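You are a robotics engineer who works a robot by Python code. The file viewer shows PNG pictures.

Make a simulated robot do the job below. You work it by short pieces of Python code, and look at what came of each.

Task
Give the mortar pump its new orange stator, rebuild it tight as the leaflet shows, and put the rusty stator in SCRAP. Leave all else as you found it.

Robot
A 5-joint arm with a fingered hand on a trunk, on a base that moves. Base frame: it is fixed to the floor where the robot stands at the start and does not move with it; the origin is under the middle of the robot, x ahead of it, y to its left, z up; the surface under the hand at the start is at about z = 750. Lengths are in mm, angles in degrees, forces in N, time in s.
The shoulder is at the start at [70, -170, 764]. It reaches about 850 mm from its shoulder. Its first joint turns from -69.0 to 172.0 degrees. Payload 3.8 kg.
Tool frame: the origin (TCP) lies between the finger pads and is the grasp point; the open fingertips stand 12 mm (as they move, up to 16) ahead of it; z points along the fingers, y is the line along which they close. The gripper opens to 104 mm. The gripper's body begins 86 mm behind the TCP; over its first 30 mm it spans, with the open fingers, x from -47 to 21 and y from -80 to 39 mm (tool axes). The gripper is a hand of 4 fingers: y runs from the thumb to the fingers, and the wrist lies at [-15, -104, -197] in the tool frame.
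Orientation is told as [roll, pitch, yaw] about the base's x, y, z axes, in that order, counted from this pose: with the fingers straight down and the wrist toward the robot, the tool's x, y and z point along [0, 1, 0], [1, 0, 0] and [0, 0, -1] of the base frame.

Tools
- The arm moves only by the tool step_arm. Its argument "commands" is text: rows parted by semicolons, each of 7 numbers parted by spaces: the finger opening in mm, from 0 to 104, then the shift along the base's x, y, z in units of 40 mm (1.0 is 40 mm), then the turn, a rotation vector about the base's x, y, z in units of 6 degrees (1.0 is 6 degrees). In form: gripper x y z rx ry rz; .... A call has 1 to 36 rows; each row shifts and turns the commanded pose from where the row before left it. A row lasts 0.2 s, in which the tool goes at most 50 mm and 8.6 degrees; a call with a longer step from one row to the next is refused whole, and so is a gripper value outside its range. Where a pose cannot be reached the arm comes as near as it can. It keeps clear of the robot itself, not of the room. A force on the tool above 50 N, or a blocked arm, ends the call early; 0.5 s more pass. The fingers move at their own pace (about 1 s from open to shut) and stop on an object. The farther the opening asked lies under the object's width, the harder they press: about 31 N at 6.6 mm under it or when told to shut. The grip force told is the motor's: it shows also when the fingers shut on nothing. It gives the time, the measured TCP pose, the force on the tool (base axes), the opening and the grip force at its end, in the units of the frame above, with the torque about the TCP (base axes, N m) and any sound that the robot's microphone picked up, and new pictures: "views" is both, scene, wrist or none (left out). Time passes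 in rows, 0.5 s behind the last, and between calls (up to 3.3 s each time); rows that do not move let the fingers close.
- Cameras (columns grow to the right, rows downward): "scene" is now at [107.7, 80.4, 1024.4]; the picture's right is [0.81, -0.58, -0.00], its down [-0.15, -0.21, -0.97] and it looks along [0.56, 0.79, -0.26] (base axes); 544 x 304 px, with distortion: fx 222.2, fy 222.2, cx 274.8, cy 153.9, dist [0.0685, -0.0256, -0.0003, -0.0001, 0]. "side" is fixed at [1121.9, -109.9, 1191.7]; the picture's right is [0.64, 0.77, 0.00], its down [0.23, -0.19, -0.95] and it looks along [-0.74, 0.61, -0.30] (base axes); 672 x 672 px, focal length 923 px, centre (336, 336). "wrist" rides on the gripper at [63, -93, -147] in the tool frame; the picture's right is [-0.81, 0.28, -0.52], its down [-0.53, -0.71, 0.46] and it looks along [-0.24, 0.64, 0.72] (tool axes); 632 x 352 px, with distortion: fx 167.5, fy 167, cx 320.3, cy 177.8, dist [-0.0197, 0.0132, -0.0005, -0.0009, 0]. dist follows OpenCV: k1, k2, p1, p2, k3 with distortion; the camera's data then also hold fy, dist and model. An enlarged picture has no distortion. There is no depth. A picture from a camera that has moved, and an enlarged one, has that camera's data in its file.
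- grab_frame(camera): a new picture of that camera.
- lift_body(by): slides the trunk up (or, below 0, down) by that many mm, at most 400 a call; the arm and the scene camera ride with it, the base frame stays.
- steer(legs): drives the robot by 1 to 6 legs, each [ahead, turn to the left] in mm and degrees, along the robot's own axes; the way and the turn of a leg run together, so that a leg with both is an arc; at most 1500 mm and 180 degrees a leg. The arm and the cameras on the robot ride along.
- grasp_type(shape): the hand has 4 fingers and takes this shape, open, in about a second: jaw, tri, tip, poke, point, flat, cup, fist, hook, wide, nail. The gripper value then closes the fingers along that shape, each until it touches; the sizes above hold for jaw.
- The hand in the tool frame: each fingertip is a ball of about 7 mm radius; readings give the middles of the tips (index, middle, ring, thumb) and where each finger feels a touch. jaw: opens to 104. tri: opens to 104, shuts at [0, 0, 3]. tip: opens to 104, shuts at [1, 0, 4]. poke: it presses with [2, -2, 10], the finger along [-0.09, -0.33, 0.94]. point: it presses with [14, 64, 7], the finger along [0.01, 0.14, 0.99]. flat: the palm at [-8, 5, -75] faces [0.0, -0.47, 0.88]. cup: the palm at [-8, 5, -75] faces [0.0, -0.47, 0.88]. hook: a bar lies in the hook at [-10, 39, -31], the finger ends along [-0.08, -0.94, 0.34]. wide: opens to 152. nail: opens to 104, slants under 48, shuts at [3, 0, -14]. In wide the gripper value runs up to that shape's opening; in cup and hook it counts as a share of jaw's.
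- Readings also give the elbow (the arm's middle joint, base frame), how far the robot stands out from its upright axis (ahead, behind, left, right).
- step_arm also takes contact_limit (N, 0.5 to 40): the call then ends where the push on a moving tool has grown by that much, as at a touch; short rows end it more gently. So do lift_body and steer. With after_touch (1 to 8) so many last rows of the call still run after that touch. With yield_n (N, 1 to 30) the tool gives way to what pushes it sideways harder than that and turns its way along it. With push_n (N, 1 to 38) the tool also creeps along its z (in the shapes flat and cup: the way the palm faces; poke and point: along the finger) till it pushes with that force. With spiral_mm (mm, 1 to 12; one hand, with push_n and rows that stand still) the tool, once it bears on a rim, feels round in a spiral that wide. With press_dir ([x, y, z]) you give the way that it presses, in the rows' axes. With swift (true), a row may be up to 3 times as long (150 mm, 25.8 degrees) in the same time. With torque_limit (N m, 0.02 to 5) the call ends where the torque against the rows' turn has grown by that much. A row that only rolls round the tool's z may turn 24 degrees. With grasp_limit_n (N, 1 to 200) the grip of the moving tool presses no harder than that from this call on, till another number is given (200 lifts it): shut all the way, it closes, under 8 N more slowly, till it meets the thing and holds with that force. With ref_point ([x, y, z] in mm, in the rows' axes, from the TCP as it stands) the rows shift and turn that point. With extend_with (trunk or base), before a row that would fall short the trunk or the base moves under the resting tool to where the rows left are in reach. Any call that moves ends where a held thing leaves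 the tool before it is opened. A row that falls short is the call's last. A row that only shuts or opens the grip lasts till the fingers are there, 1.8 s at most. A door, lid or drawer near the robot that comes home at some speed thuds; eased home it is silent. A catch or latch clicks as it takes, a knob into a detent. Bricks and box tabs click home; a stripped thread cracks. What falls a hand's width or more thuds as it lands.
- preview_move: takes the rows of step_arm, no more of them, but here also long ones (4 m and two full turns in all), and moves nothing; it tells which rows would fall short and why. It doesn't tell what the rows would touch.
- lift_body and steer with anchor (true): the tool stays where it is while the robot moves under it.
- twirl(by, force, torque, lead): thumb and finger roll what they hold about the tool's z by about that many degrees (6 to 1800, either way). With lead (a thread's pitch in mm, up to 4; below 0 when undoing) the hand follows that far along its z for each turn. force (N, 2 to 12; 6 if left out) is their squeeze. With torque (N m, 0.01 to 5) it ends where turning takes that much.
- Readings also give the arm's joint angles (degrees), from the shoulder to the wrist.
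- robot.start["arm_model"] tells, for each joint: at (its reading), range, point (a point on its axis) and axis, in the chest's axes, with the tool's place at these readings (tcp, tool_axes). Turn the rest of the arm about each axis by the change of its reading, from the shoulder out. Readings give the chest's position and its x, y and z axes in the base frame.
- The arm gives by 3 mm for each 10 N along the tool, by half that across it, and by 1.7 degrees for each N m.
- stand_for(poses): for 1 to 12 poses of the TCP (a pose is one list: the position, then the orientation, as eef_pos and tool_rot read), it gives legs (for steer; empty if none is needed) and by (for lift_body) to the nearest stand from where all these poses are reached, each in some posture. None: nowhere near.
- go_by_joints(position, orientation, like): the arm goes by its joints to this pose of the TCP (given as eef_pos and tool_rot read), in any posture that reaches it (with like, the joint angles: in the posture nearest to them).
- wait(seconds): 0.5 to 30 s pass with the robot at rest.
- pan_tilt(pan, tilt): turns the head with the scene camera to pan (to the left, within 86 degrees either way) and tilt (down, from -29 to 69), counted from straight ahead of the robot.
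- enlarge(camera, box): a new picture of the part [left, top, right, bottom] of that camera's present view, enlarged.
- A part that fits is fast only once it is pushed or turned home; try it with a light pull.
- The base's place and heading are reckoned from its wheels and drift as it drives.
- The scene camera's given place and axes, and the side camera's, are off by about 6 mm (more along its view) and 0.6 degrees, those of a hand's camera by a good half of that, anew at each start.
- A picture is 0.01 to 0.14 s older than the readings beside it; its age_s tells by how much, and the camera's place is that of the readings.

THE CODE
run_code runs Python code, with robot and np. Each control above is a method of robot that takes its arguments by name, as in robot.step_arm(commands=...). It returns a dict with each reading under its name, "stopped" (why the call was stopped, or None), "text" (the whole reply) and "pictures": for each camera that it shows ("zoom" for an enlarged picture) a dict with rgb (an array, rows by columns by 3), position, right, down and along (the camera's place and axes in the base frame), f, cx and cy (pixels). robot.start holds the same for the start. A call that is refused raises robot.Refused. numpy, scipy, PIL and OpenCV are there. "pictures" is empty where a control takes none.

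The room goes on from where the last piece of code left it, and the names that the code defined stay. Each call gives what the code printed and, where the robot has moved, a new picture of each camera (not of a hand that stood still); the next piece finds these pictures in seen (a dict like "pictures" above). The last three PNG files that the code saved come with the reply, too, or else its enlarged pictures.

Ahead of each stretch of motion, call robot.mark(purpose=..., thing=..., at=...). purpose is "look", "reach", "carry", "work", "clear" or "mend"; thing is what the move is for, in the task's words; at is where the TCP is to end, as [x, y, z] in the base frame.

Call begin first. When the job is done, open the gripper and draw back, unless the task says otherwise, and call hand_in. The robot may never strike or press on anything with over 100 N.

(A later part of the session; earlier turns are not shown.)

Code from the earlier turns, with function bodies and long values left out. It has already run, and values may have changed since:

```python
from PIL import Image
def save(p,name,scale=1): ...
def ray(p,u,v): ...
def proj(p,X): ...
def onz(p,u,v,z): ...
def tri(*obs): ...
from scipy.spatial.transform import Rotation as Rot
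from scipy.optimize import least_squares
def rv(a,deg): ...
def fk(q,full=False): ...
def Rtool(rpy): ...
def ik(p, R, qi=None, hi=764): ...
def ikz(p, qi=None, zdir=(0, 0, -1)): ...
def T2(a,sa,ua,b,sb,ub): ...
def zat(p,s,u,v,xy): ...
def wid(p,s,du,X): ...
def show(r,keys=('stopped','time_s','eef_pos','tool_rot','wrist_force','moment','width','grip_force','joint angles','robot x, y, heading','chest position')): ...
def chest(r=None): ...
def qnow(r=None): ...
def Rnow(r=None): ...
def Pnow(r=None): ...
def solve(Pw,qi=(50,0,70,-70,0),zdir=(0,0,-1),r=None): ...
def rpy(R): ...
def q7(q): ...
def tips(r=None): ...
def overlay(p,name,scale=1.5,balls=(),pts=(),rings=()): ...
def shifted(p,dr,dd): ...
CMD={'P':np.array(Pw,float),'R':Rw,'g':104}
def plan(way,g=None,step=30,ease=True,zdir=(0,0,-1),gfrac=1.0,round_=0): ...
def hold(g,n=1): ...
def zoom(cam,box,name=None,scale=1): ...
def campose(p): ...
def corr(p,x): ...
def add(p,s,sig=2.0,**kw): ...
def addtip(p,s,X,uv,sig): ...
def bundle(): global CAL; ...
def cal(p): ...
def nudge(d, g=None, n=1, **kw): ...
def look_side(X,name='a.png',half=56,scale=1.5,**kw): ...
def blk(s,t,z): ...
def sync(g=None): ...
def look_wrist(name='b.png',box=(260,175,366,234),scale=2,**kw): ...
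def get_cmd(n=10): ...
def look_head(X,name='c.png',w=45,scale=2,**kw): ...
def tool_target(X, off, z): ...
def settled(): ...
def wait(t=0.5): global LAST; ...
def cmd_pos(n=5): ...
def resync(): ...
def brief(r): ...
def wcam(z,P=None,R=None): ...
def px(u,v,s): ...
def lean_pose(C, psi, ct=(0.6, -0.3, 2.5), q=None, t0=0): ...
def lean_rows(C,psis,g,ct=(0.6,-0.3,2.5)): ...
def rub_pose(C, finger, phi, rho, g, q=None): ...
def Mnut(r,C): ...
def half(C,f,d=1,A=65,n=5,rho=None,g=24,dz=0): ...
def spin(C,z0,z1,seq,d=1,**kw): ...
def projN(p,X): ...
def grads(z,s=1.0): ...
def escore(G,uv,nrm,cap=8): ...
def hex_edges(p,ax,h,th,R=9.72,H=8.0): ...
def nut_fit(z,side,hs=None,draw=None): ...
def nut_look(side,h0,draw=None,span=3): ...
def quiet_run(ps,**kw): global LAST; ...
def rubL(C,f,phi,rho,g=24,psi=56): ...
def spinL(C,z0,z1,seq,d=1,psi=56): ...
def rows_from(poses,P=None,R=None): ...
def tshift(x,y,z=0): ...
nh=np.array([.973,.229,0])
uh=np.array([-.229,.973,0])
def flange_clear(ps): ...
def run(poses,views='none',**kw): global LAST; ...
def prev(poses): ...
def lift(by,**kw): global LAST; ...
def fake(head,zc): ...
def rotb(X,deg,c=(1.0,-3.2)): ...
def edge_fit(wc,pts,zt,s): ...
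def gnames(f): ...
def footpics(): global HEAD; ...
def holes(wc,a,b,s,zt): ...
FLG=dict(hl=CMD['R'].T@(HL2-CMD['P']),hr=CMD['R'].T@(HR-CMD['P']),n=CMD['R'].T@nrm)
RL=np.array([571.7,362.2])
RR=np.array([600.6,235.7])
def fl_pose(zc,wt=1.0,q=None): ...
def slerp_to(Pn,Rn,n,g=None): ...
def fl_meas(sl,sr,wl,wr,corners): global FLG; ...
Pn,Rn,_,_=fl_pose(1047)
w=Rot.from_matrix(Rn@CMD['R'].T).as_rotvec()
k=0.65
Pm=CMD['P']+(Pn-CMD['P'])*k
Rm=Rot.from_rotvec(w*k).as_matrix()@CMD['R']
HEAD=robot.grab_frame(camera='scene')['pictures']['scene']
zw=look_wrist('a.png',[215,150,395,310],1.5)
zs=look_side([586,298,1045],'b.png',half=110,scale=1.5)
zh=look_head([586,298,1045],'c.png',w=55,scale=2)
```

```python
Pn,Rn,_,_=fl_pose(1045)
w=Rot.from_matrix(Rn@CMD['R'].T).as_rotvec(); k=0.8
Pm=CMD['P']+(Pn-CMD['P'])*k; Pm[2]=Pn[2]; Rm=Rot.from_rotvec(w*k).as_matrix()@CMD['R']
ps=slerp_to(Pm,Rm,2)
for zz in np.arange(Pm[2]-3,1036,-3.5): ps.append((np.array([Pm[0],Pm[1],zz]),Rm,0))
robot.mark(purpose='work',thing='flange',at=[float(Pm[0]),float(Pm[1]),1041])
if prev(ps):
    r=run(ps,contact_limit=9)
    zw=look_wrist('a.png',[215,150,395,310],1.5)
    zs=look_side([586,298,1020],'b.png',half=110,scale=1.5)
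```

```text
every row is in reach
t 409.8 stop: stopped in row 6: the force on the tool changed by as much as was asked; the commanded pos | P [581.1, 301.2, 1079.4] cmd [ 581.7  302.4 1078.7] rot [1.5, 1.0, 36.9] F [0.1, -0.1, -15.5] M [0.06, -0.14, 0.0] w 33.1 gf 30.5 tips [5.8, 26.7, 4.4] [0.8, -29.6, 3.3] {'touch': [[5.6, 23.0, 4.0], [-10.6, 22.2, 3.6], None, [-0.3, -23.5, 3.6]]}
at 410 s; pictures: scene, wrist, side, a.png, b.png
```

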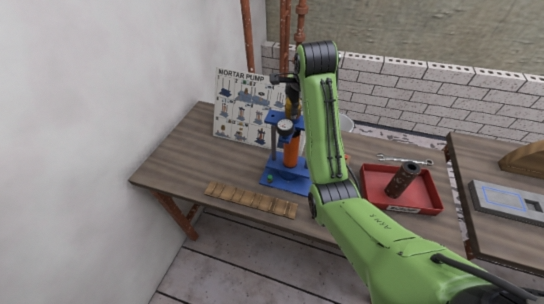

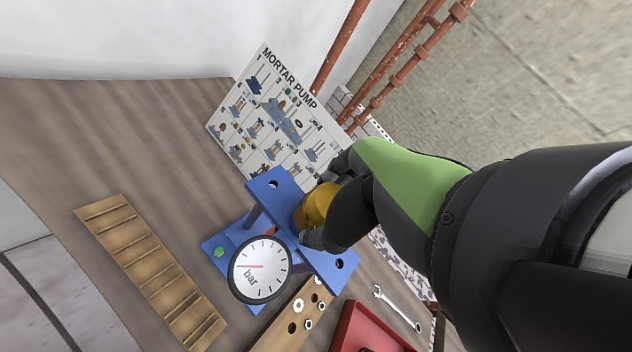

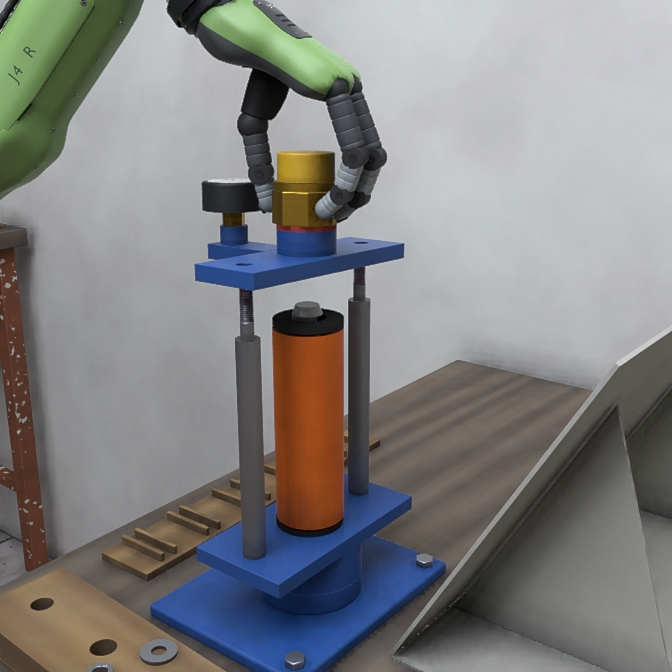

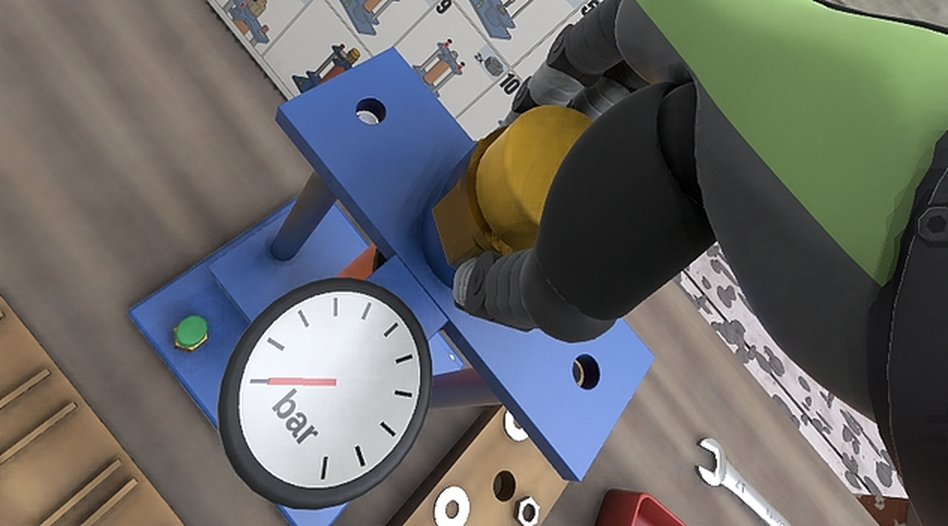

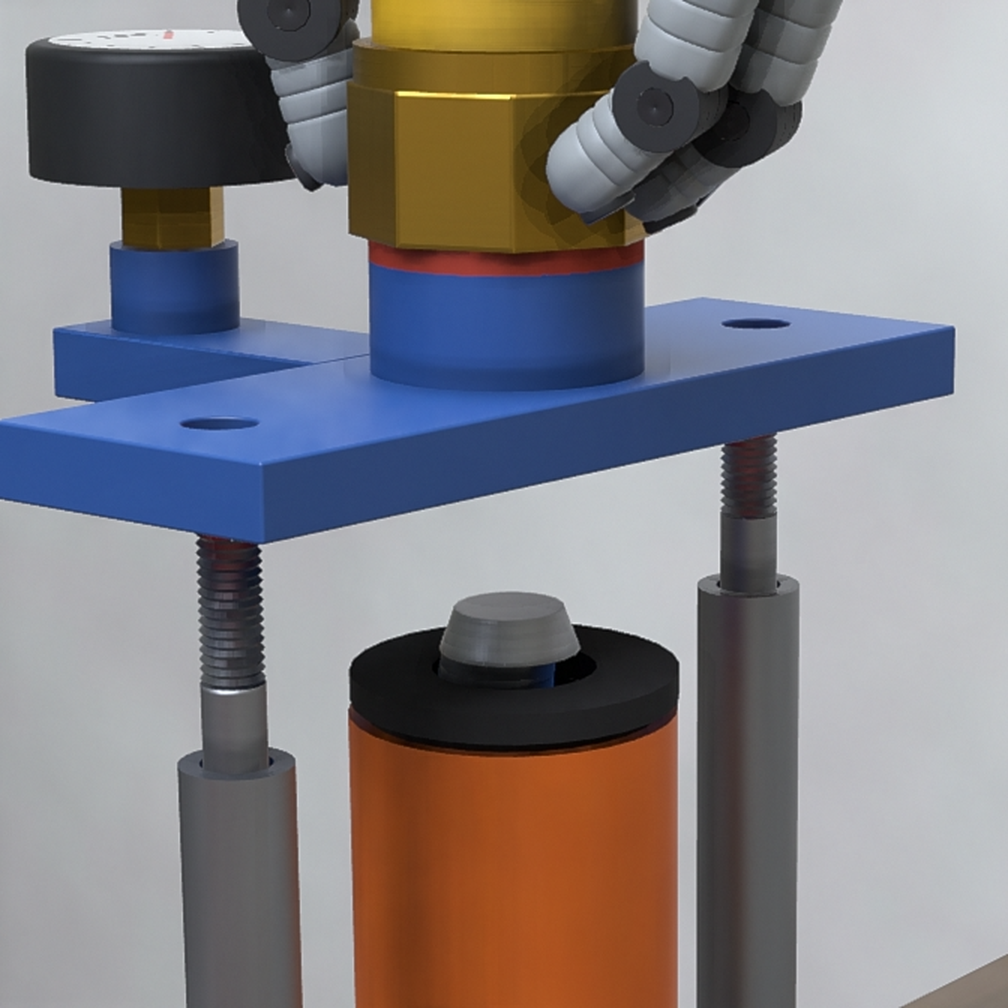

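```python
fl_meas((756,324),(219,423),(371,110),(585,372),[((955,327),(392,46)),((262,464),(654,355)),((702,298),(277,108))])
for zc in (1043,1005):
    P_,R_,f_,q_=fl_pose(zc); print(zc,P_,rpy(R_),f_[:4]/10,'tilt',f_[5:],q_)
print(CMD['P'],rpy(CMD['R']))
HEAD=robot.grab_frame(camera='scene')['pictures']['scene']; HEAD['cam']='scene'
zh=look_head([571,362,1035],'c.png',w=45,scale=2,rings=[((571.7,362.2,1040),6),((571.7,362.2,1010),5)])
zw2=look_wrist('a.png',[245,160,305,210],1.5)
zw3=look_wrist('b.png',[310,235,370,285],1.5)
```

```text
HL [ 572.7  362.8 1038. ] [0.1, 0.1] HR [ 597.4  236.2 1044.6] [0.5, 0.5] len 129.09247564583015 ang 101.06188635394923 normal [-2.9  2.5]
bottom offsets L [1.6 0.1] R [-2.6  0.1]
1043 [ 580.7  301.9 1080.2] [ 0.4 -0.7 38.8] [ 0.1 -0.4 -0.1  0.4] tilt [-4.9  2.2] [  43.2    2.2   98.9 -104.3    3.3]
1005 [ 580.7  301.9 1042.2] [ 0.4 -0.7 38.8] [ 0.1 -0.4 -0.1  0.4] tilt [-4.9  2.1] [ 38.7   2.2  98.  -99.    3.5]
[ 581.7  302.4 1078.7] [ 1.5  1.  36.9]
at 410 s; pictures: c.png, a.png, b.png
```

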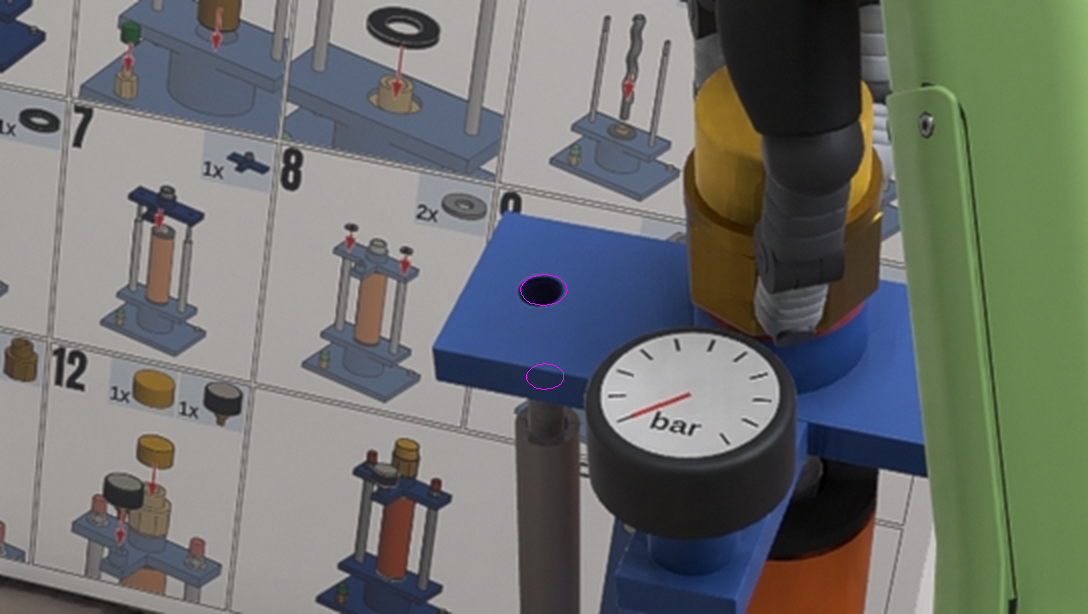

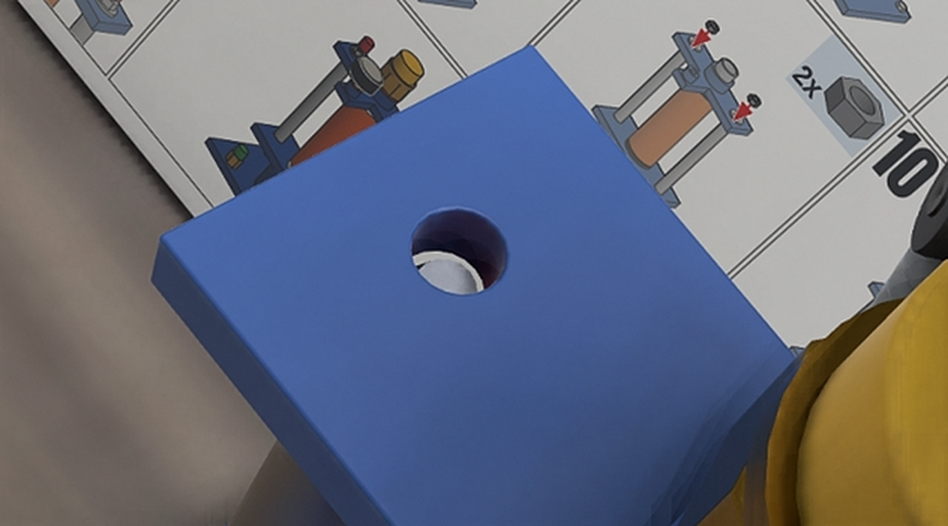

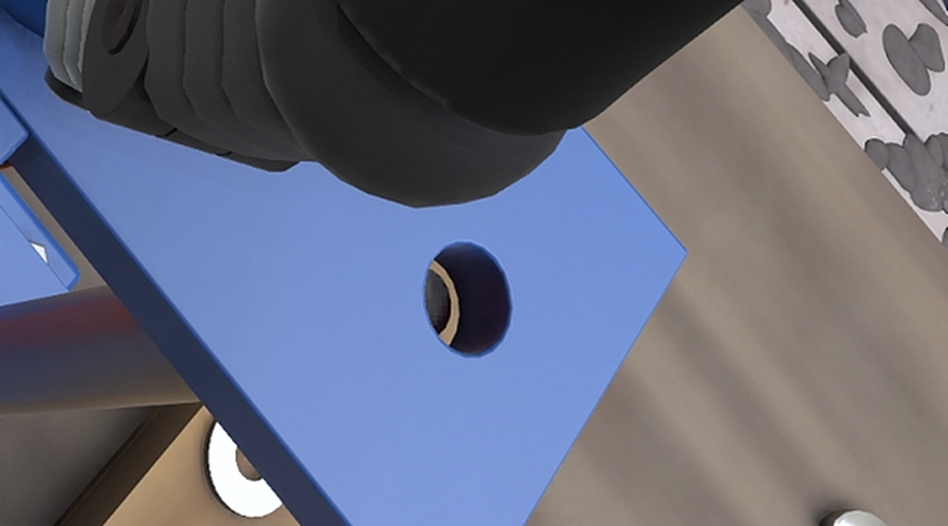

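```python
zc_now=1041.3
Pn,Rn,_,_=fl_pose(zc_now)
w=Rot.from_matrix(Rn@CMD['R'].T).as_rotvec(); k=0.75
Pm=CMD['P']+(Pn-CMD['P'])*k+[0.5,0.1,0]; Pm[2]=CMD['P'][2]; Rm=Rot.from_rotvec(w*k).as_matrix()@CMD['R']
print(Pm,rpy(Rm))
run(slerp_to(Pm,Rm,3))
zw=look_wrist('a.png',[215,150,395,310],1.5)
zs=look_side([586,298,1020],'b.png',half=110,scale=1.5)
zw3=look_wrist('c.png',[310,235,370,285],1.5)
```

```text
[ 581.4  302.1 1078.7] [ 0.7 -0.3 38.3]
t 410.8 stop:  | P [579.5, 302.0, 1079.6] cmd [ 581.4  302.1 1078.7] rot [0.7, 0.1, 38.3] F [0.1, 0.7, -15.6] M [0.07, -0.19, 0.0] w 33.2 gf 30.9 tips [5.8, 26.7, 4.4] [0.8, -29.6, 3.3] {'touch': [[5.3, 22.7, 4.3], [-11.4, 23.1, 4.3], None, [0.5, -24.3, 3.2]]}
at 411 s; pictures: scene, wrist, side, a.png, b.png, c.png
```

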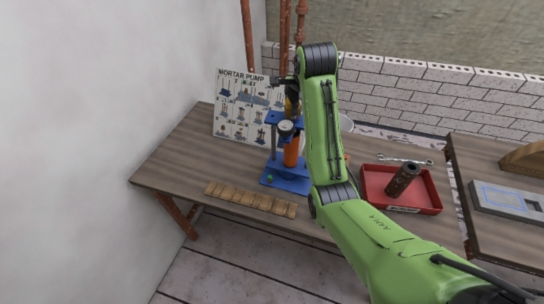

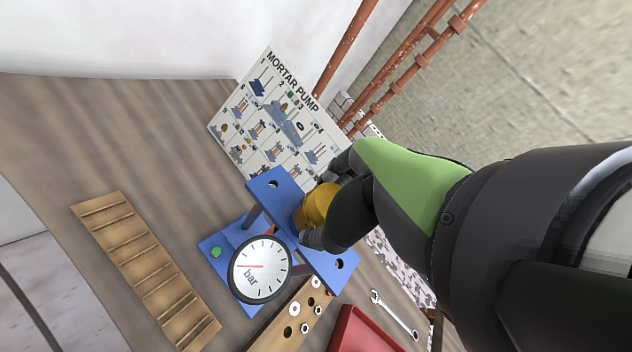

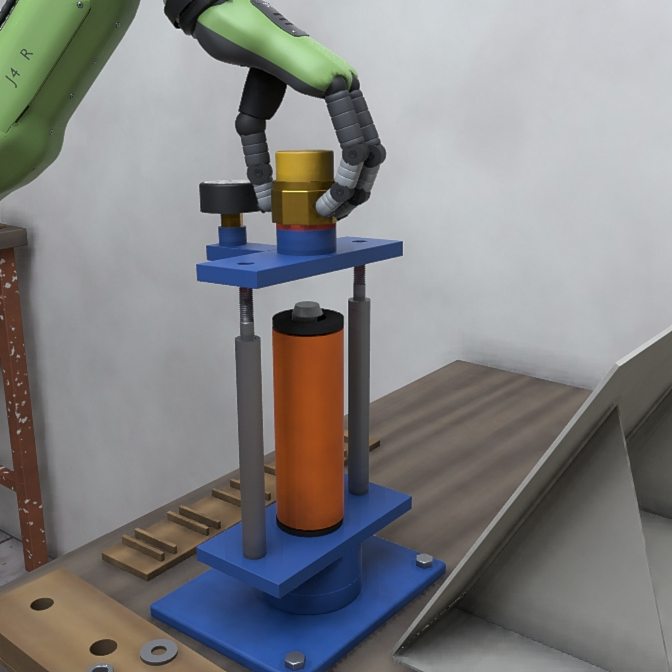

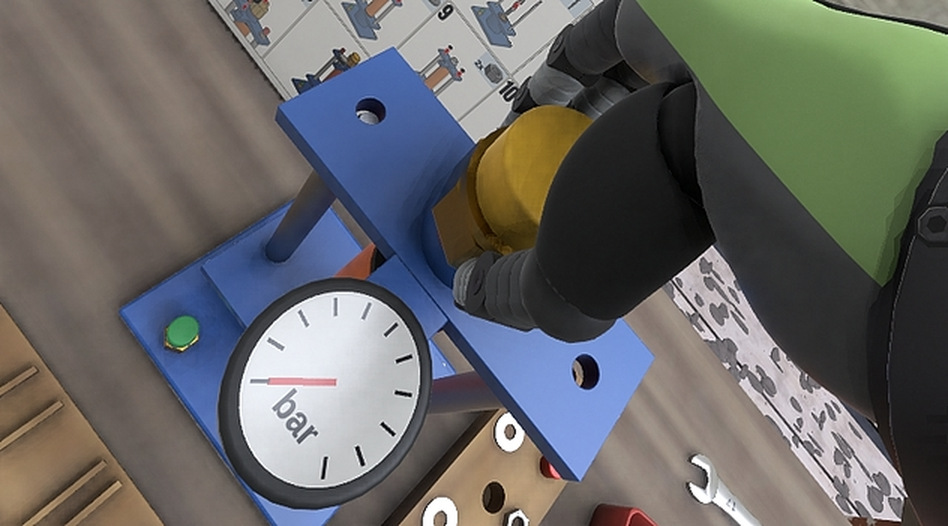

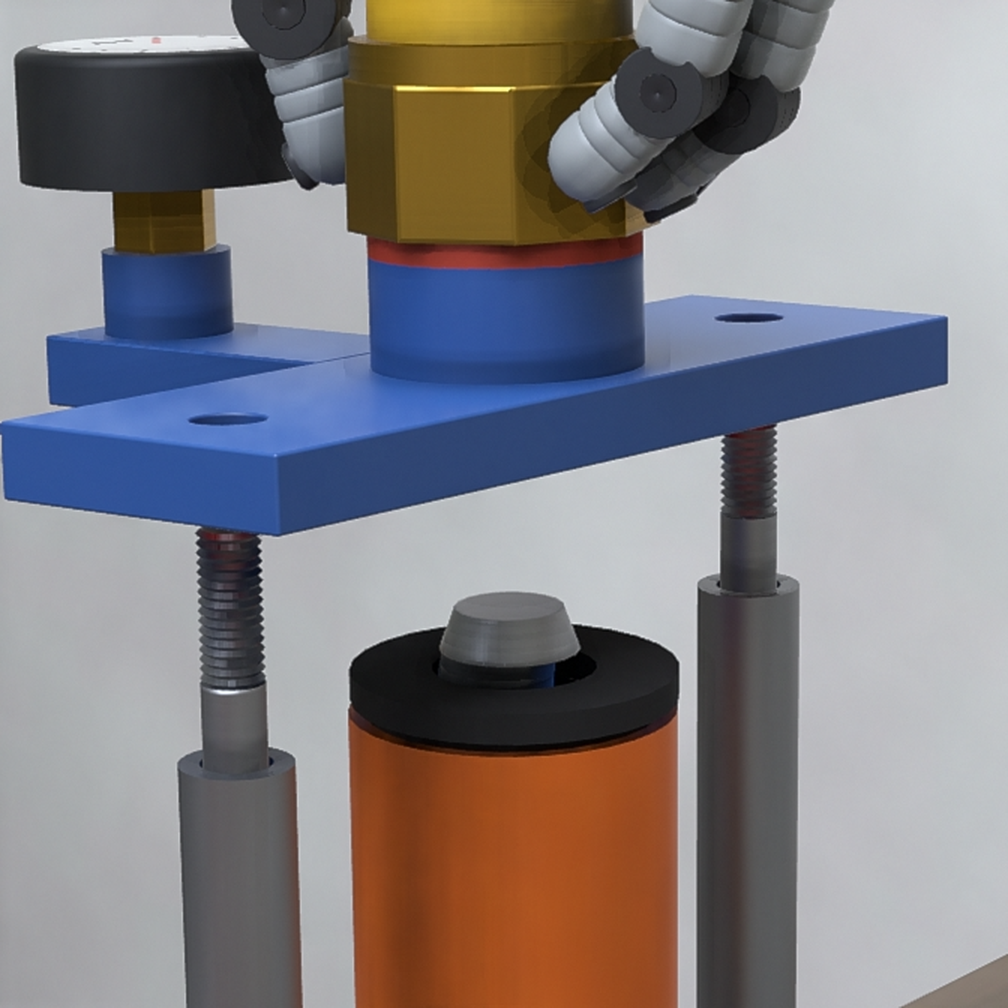

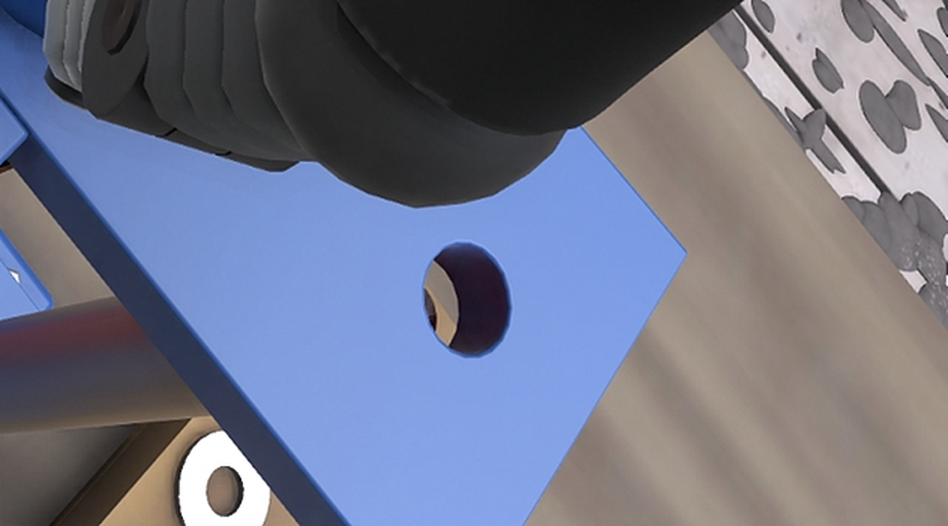

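```python
fl_meas((749,317),(227,419),(371,110),(585,372),[((947,316),(392,46)),((277,456),(654,355)),((690,295),(277,108))])
Pm=CMD['P'].copy(); Rm=CMD['R']
ps=[(np.array([Pm[0],Pm[1],zz]),Rm,0) for zz in np.arange(Pm[2]-2.5,1036,-3)]
r=run(ps,contact_limit=10)
zw=look_wrist('a.png',[215,150,395,310],1.5)
zs=look_side([586,298,1020],'b.png',half=110,scale=1.5)
```

```text
HL [ 571.5  362.1 1039.1] [0.2, 0.2] HR [ 599.3  236.6 1045.5] [0.4, 0.4] len 128.67481580740215 ang 102.46321586003334 normal [-4.   2.1]
bottom offsets L [ 0.6 -0.6] R [-0.6  0.5]
t 414.3 stop: stopped in row 14: the force on the tool changed by as much as was asked; the commanded po | P [581.5, 303.0, 1048.7] cmd [ 581.3  302.1 1046.7] rot [0.6, -0.3, 38.4] F [-1.3, 2.7, -12.4] M [0.05, -0.13, -0.03] w 33.2 gf 30.9 tips [5.8, 26.7, 4.4] [0.8, -28.2, 3.0] {'touch': [[5.1, 22.9, 3.2], [-9.2, 23.0, 3.8], None, [0.3, -23.6, 3.2]]}
at 414 s; pictures: scene, wrist, side, a.png, b.png
```

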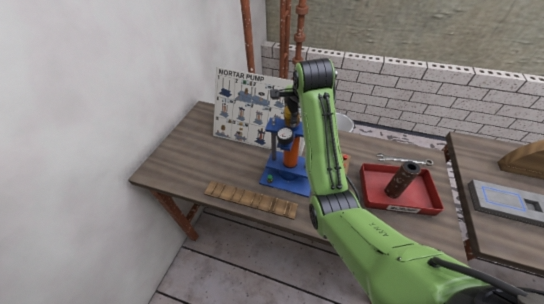

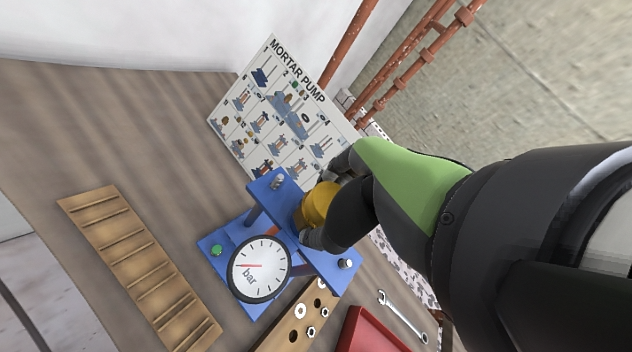

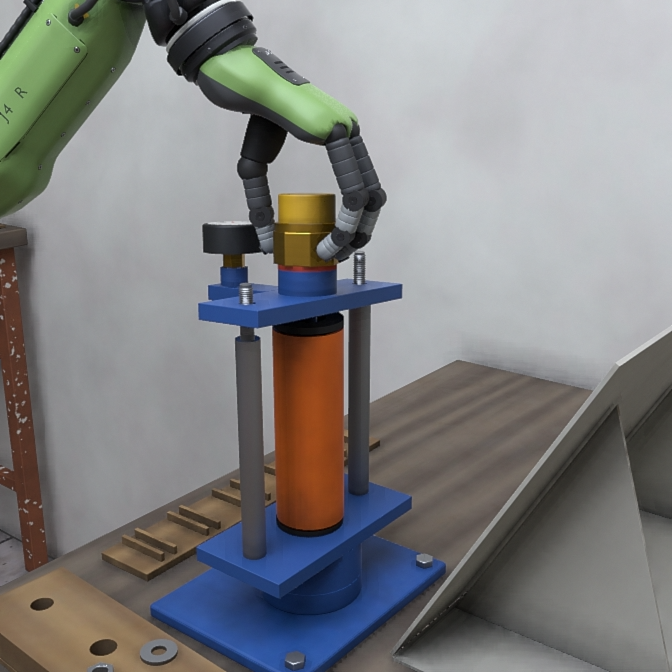

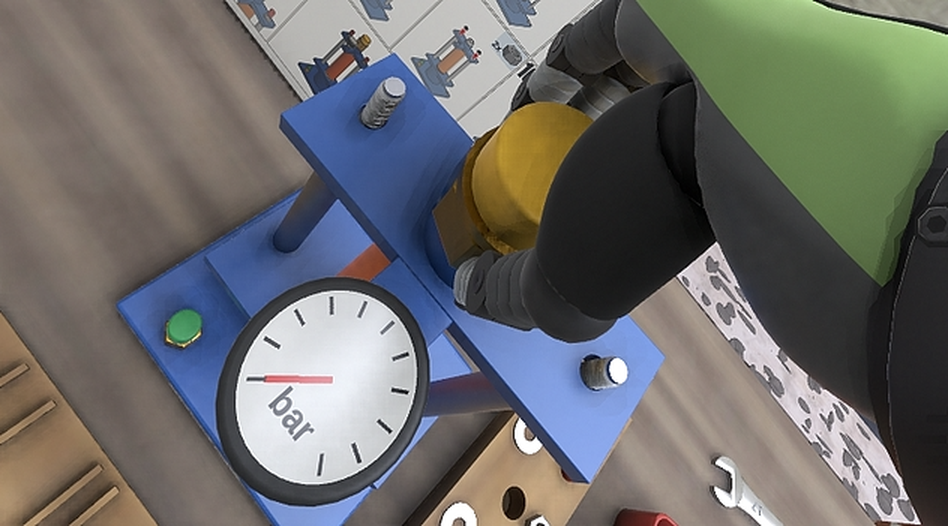

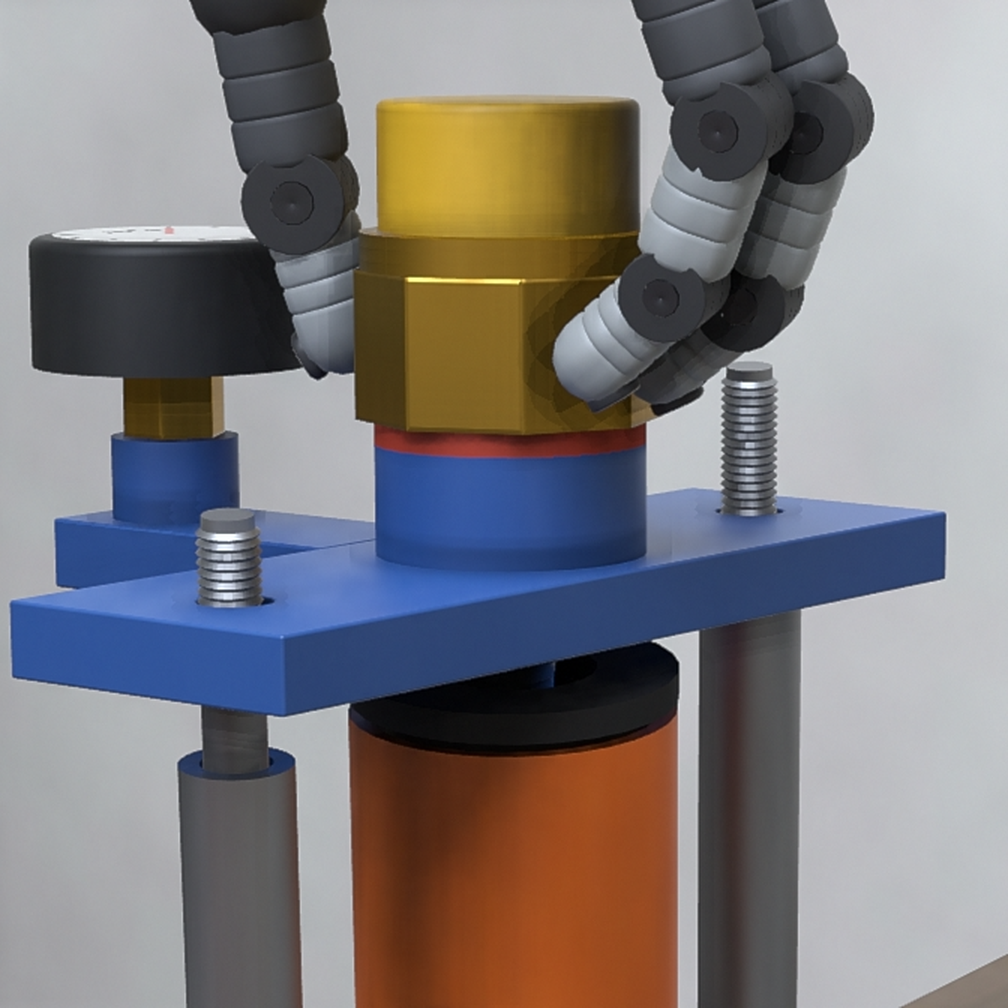

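```python
Pn=np.array([584.2,299.8,1039.5]); Rn=CMD['R']
ps=slerp_to(Pn,Rn,6)
r=run(ps,contact_limit=16)
zs=look_side([586,298,1020],'b.png',half=110,scale=1.5)
zw=look_wrist('a.png',[215,150,395,310],1.5)
```

```text
t 415.7 stop:  | P [580.7, 302.6, 1047.8] cmd [ 584.2  299.8 1039.5] rot [0.4, -0.7, 38.3] F [-3.8, 5.3, -0.9] M [-0.03, -0.02, 0.02] w 33.9 gf 31.3 tips [6.6, 26.8, 5.0] [0.8, -28.2, 3.0] {'touch': [[5.7, 23.3, 3.5], [-10.4, 23.3, 3.9], None, [0.0, -24.5, 3.2]]}
at 416 s; pictures: scene, wrist, side, b.png, a.png
```

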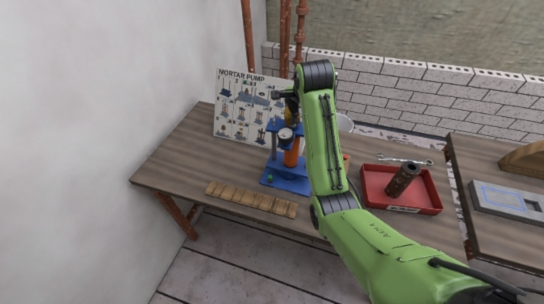

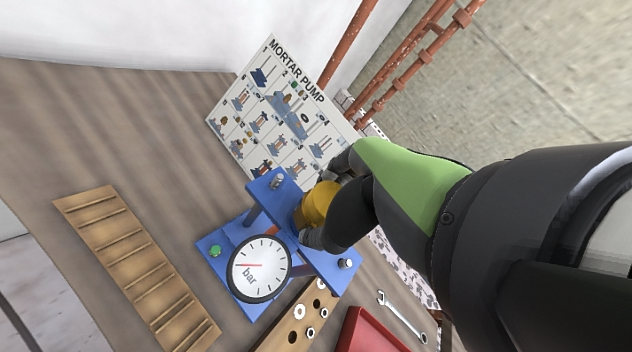

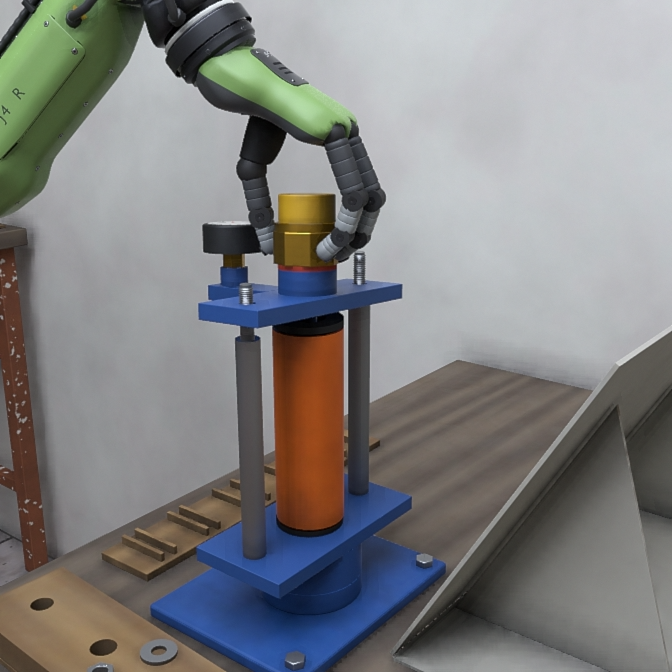

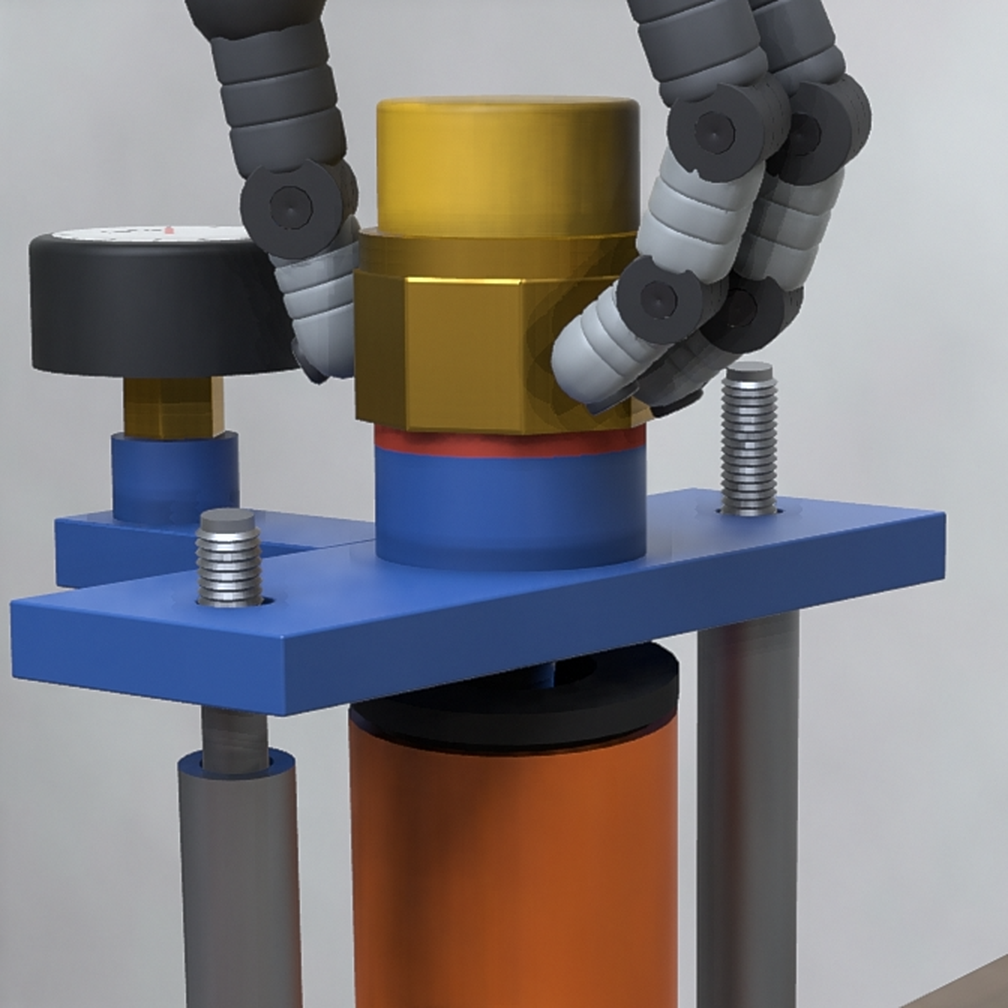

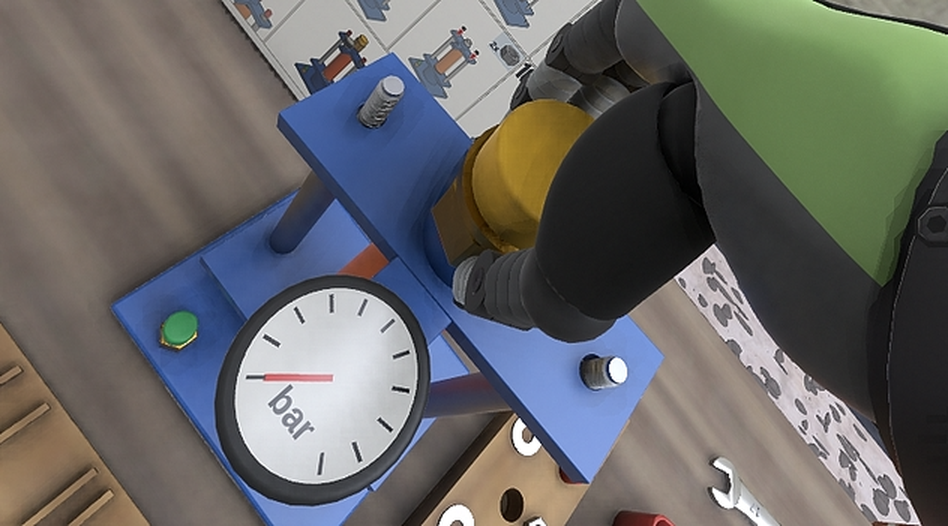

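```python
z1=look_side([600,235,1008],'a.png',half=40,scale=1.3)
z2=look_side([586,298,998],None,half=50)
Image.fromarray(np.clip((z2['rgb']/255.)**0.5*255,0,255).astype('uint8')).resize((900,900),Image.LANCZOS).save('b.png')
HEAD=robot.grab_frame(camera='scene')['pictures']['scene']; HEAD['cam']='scene'
zh=look_head([580,325,1000],'c.png',w=40,scale=2)
cs,cw=cal(zs),wcam(zw,Pnow(),Rnow())
Cs=[tri((cs,*px(*a_,1.5)),(cw,*px(*b_,1.5))) for a_,b_ in [((945,512),(392,53)),((283,637),(664,355)),((693,488),(278,115)),((11,603),(589,481))]]
for c_ in Cs: print(c_)
pts=np.array([c_[0] for c_ in Cs]); nrm=np.linalg.svd(pts-pts.mean(0))[2][2]; nrm*=np.sign(nrm[2]); print(pts.mean(0),np.degrees(nrm),np.degrees(nrm@nh),np.degrees(nrm@uh))
```

```text
(array([ 594.3,  387. , 1004.9]), [0.7, 0.7])
(array([ 631.3,  223.8, 1021.6]), [0.4, 0.4])
(array([ 540.8,  374.5, 1000.5]), [1.1, 1.1])
(array([ 578. ,  211.2, 1017.3]), [0.3, 0.3])
[ 586.1  299.1 1011.1] [-5.7  4.5 56.8] -4.5119163489055385 5.716185332285271
at 416 s; pictures: a.png, b.png, c.png
```

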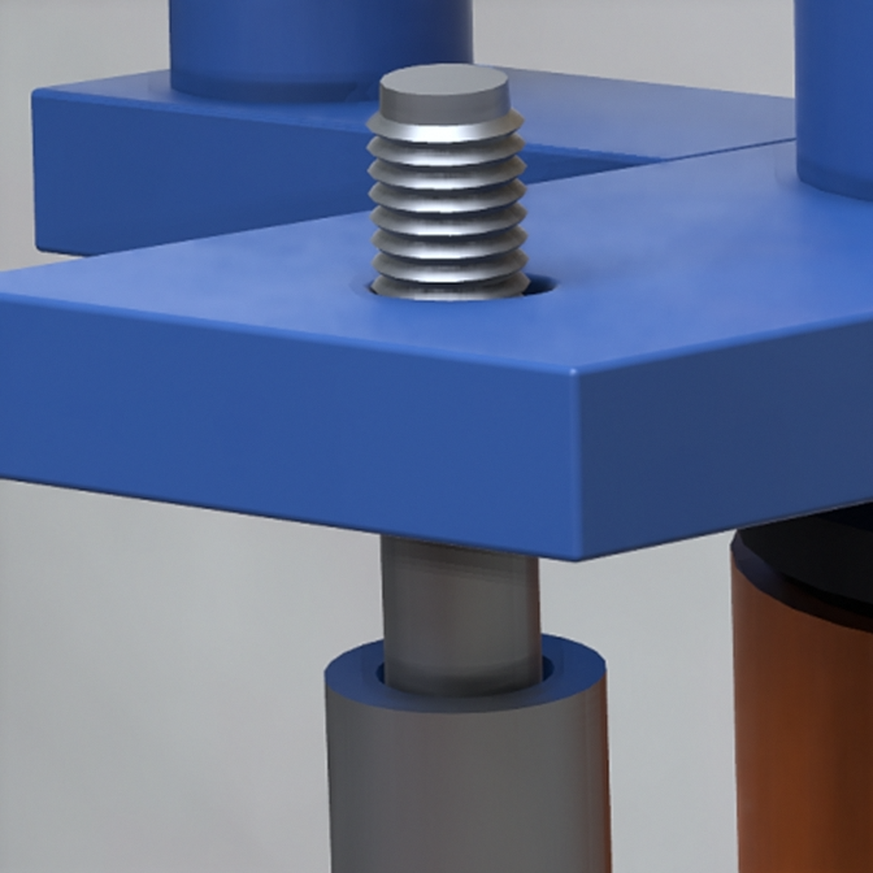

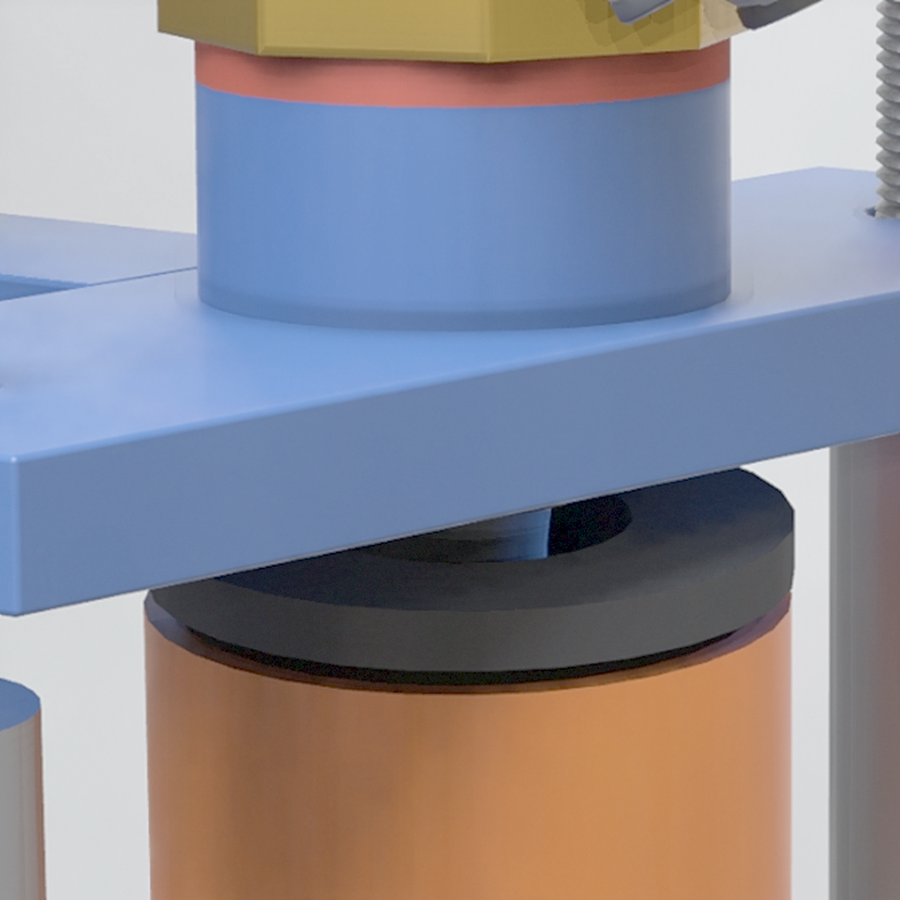

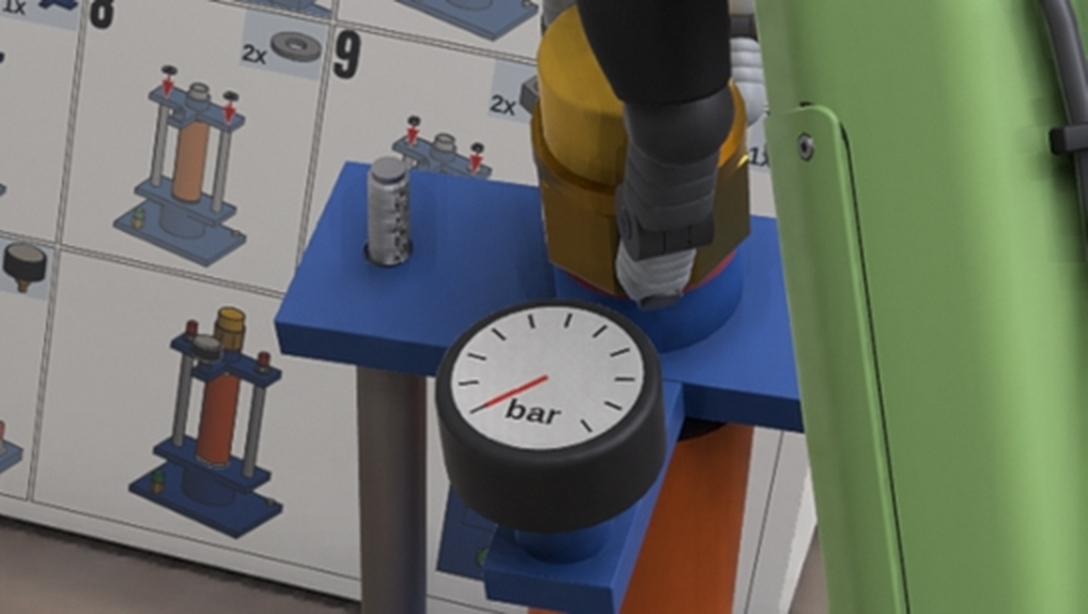

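```python
Pa,Ra=Pnow(),Rnow()
cenW=pts.mean(0); axW=(pts[0]+pts[2]-pts[1]-pts[3]); axW/=np.linalg.norm(axW)
FL2=dict(c=Ra.T@(cenW-Pa),n=Ra.T@nrm,a=Ra.T@axW); print(FL2,np.degrees(np.arctan2(axW[1],axW[0])))
def fl_pose2(cen,dyaw,q=None):
    c_,A_=chest()
    def f(x):
        P_,R_=fk(x); P_=c_+A_@P_; R_=A_@R_
        n_=R_@FL2['n']; a_=R_@FL2['a']
        return np.r_[10*(P_+R_@FL2['c']-cen),10*(np.degrees(np.arctan2(a_[1],a_[0]))-102.9-dyaw),np.degrees(n_[:2])]
    s=least_squares(f,qnow() if q is None else q); P_,R_=fk(s.x); return c_+A_@P_,A_@R_,s.fun,s.x
for dy in (0,-2,-4,-6):
    P_,R_,f_,q_=fl_pose2([586.1,298.9,1005],dy); print(dy,P_,rpy(R_),'tilt',f_[4:],q_)
```

```text
{'c': array([-6.3,  1.6, 36.7]), 'n': array([ 0.1, -0. , -1. ]), 'a': array([0.9, 0.4, 0.1])} 102.80756092827097
0 [ 581.6  303.1 1041.8] [ 0.5  1.  38.2] tilt [-4.3  5.5] [ 40.    2.4  95.9 -99.9   4. ]
-2 [ 582.1  302.5 1041.9] [ 1.7  0.7 36.2] tilt [-3.6  4.6] [ 39.7   2.6  96.3 -99.7   6.3]
-4 [ 582.6  301.9 1042. ] [ 2.9  0.6 34.2] tilt [-2.9  3.6] [ 39.4   2.8  96.7 -99.6   8.7]
-6 [ 583.1  301.3 1042.1] [ 4.2  0.5 32.2] tilt [-2.1  2.6] [ 39.2   3.   97.  -99.6  11.1]
at 416 s; pictures: none, as the robot has not moved
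```

```python
Pn,Rn,_,_=fl_pose2([586.1,298.9,1005],-2); Pn=Pn+[0,0,-9]
r=run(slerp_to(Pn,Rn,6),contact_limit=18)
zs=look_side([586,298,1020],'b.png',half=110,scale=1.5)
```

```text
t 417.2 stop:  | P [580.5, 302.5, 1047.3] cmd [ 582.1  302.5 1032.9] rot [1.5, -0.2, 36.7] F [-2.3, 3.3, 7.0] M [-0.05, -0.06, 0.08] w 34.0 gf 31.3 tips [6.6, 26.8, 5.0] [0.2, -28.2, 2.8] {'touch': [[5.3, 23.1, 4.3], [-10.3, 24.1, 4.0], None, [0.8, -23.7, 2.9]]}
at 417 s; pictures: scene, wrist, side, b.png
```

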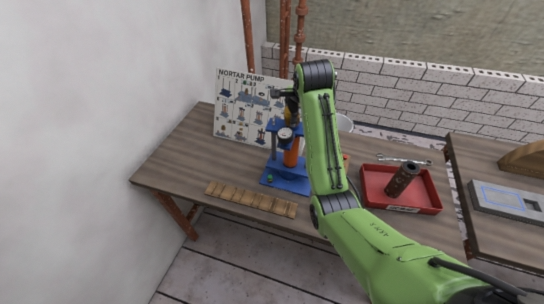

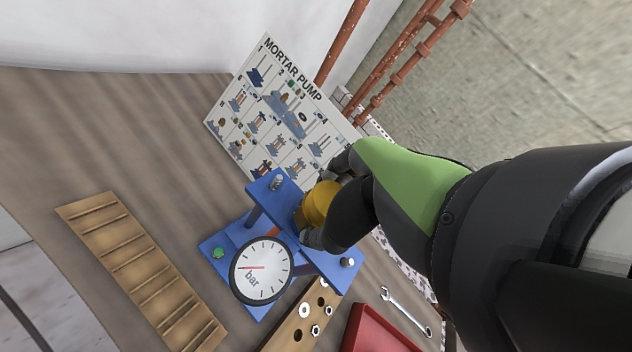

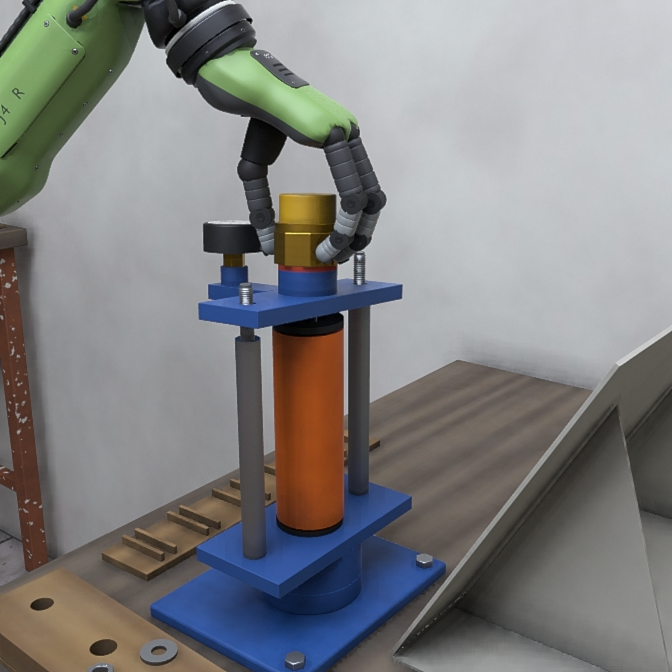

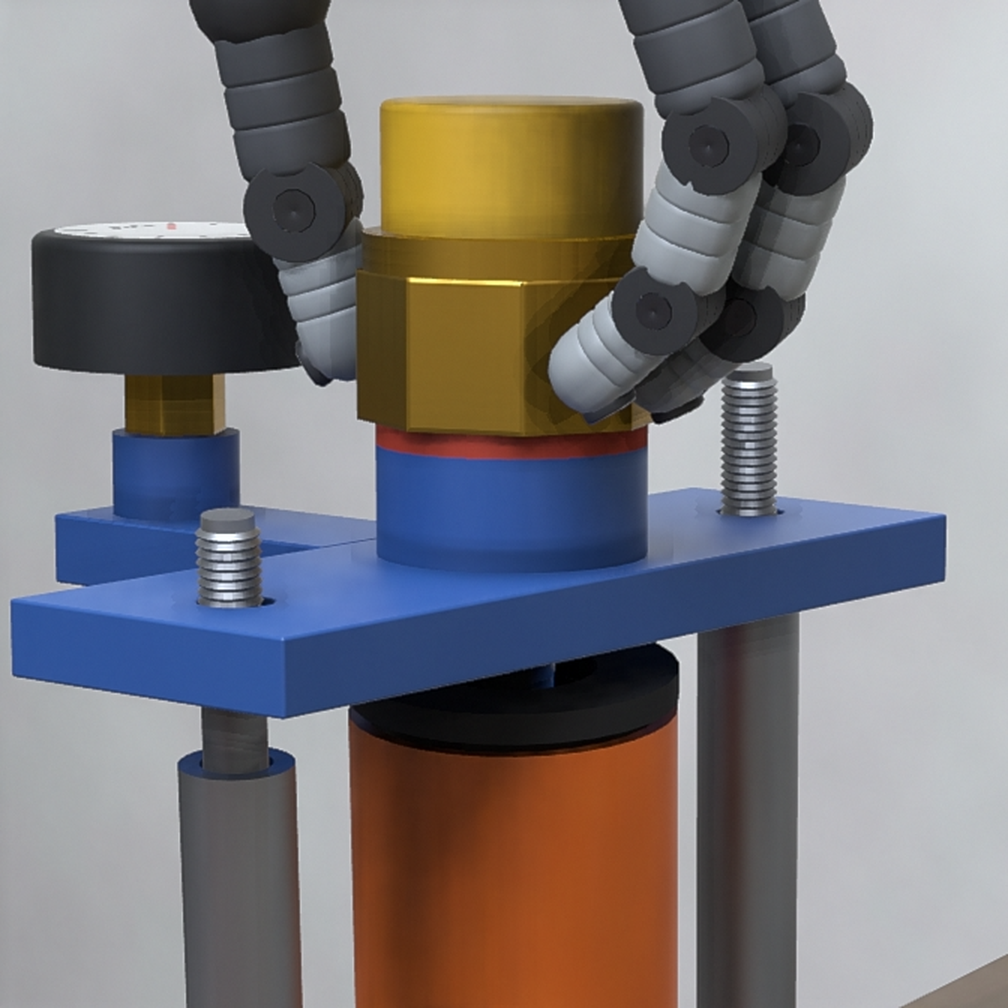

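```python
Rn=CMD['R']
ps=[(np.array(p_),Rn,0) for p_ in [(581.2,303.3,1040),(580.4,303.9,1047),(579.2,303.6,1049),(578,303.3,1049)]]
run(ps)
zs=look_side([586,298,1020],'b.png',half=110,scale=1.5)
z1=look_side([600,235,1008],'a.png',half=40,scale=1.3)
```

```text
t 418.2 stop:  | P [579.8, 300.9, 1048.7] cmd [ 578.   303.3 1049. ] rot [1.9, 0.8, 36.6] F [2.8, 2.1, -15.1] M [0.13, -0.26, -0.04] w 33.6 gf 30.3 tips [6.6, 26.8, 5.0] [0.2, -28.2, 2.8] {'touch': [[4.5, 23.3, 4.5], [-10.0, 24.2, 3.2], None, [-0.9, -23.7, 2.8]]}
at 418 s; pictures: scene, wrist, side, b.png, a.png
```

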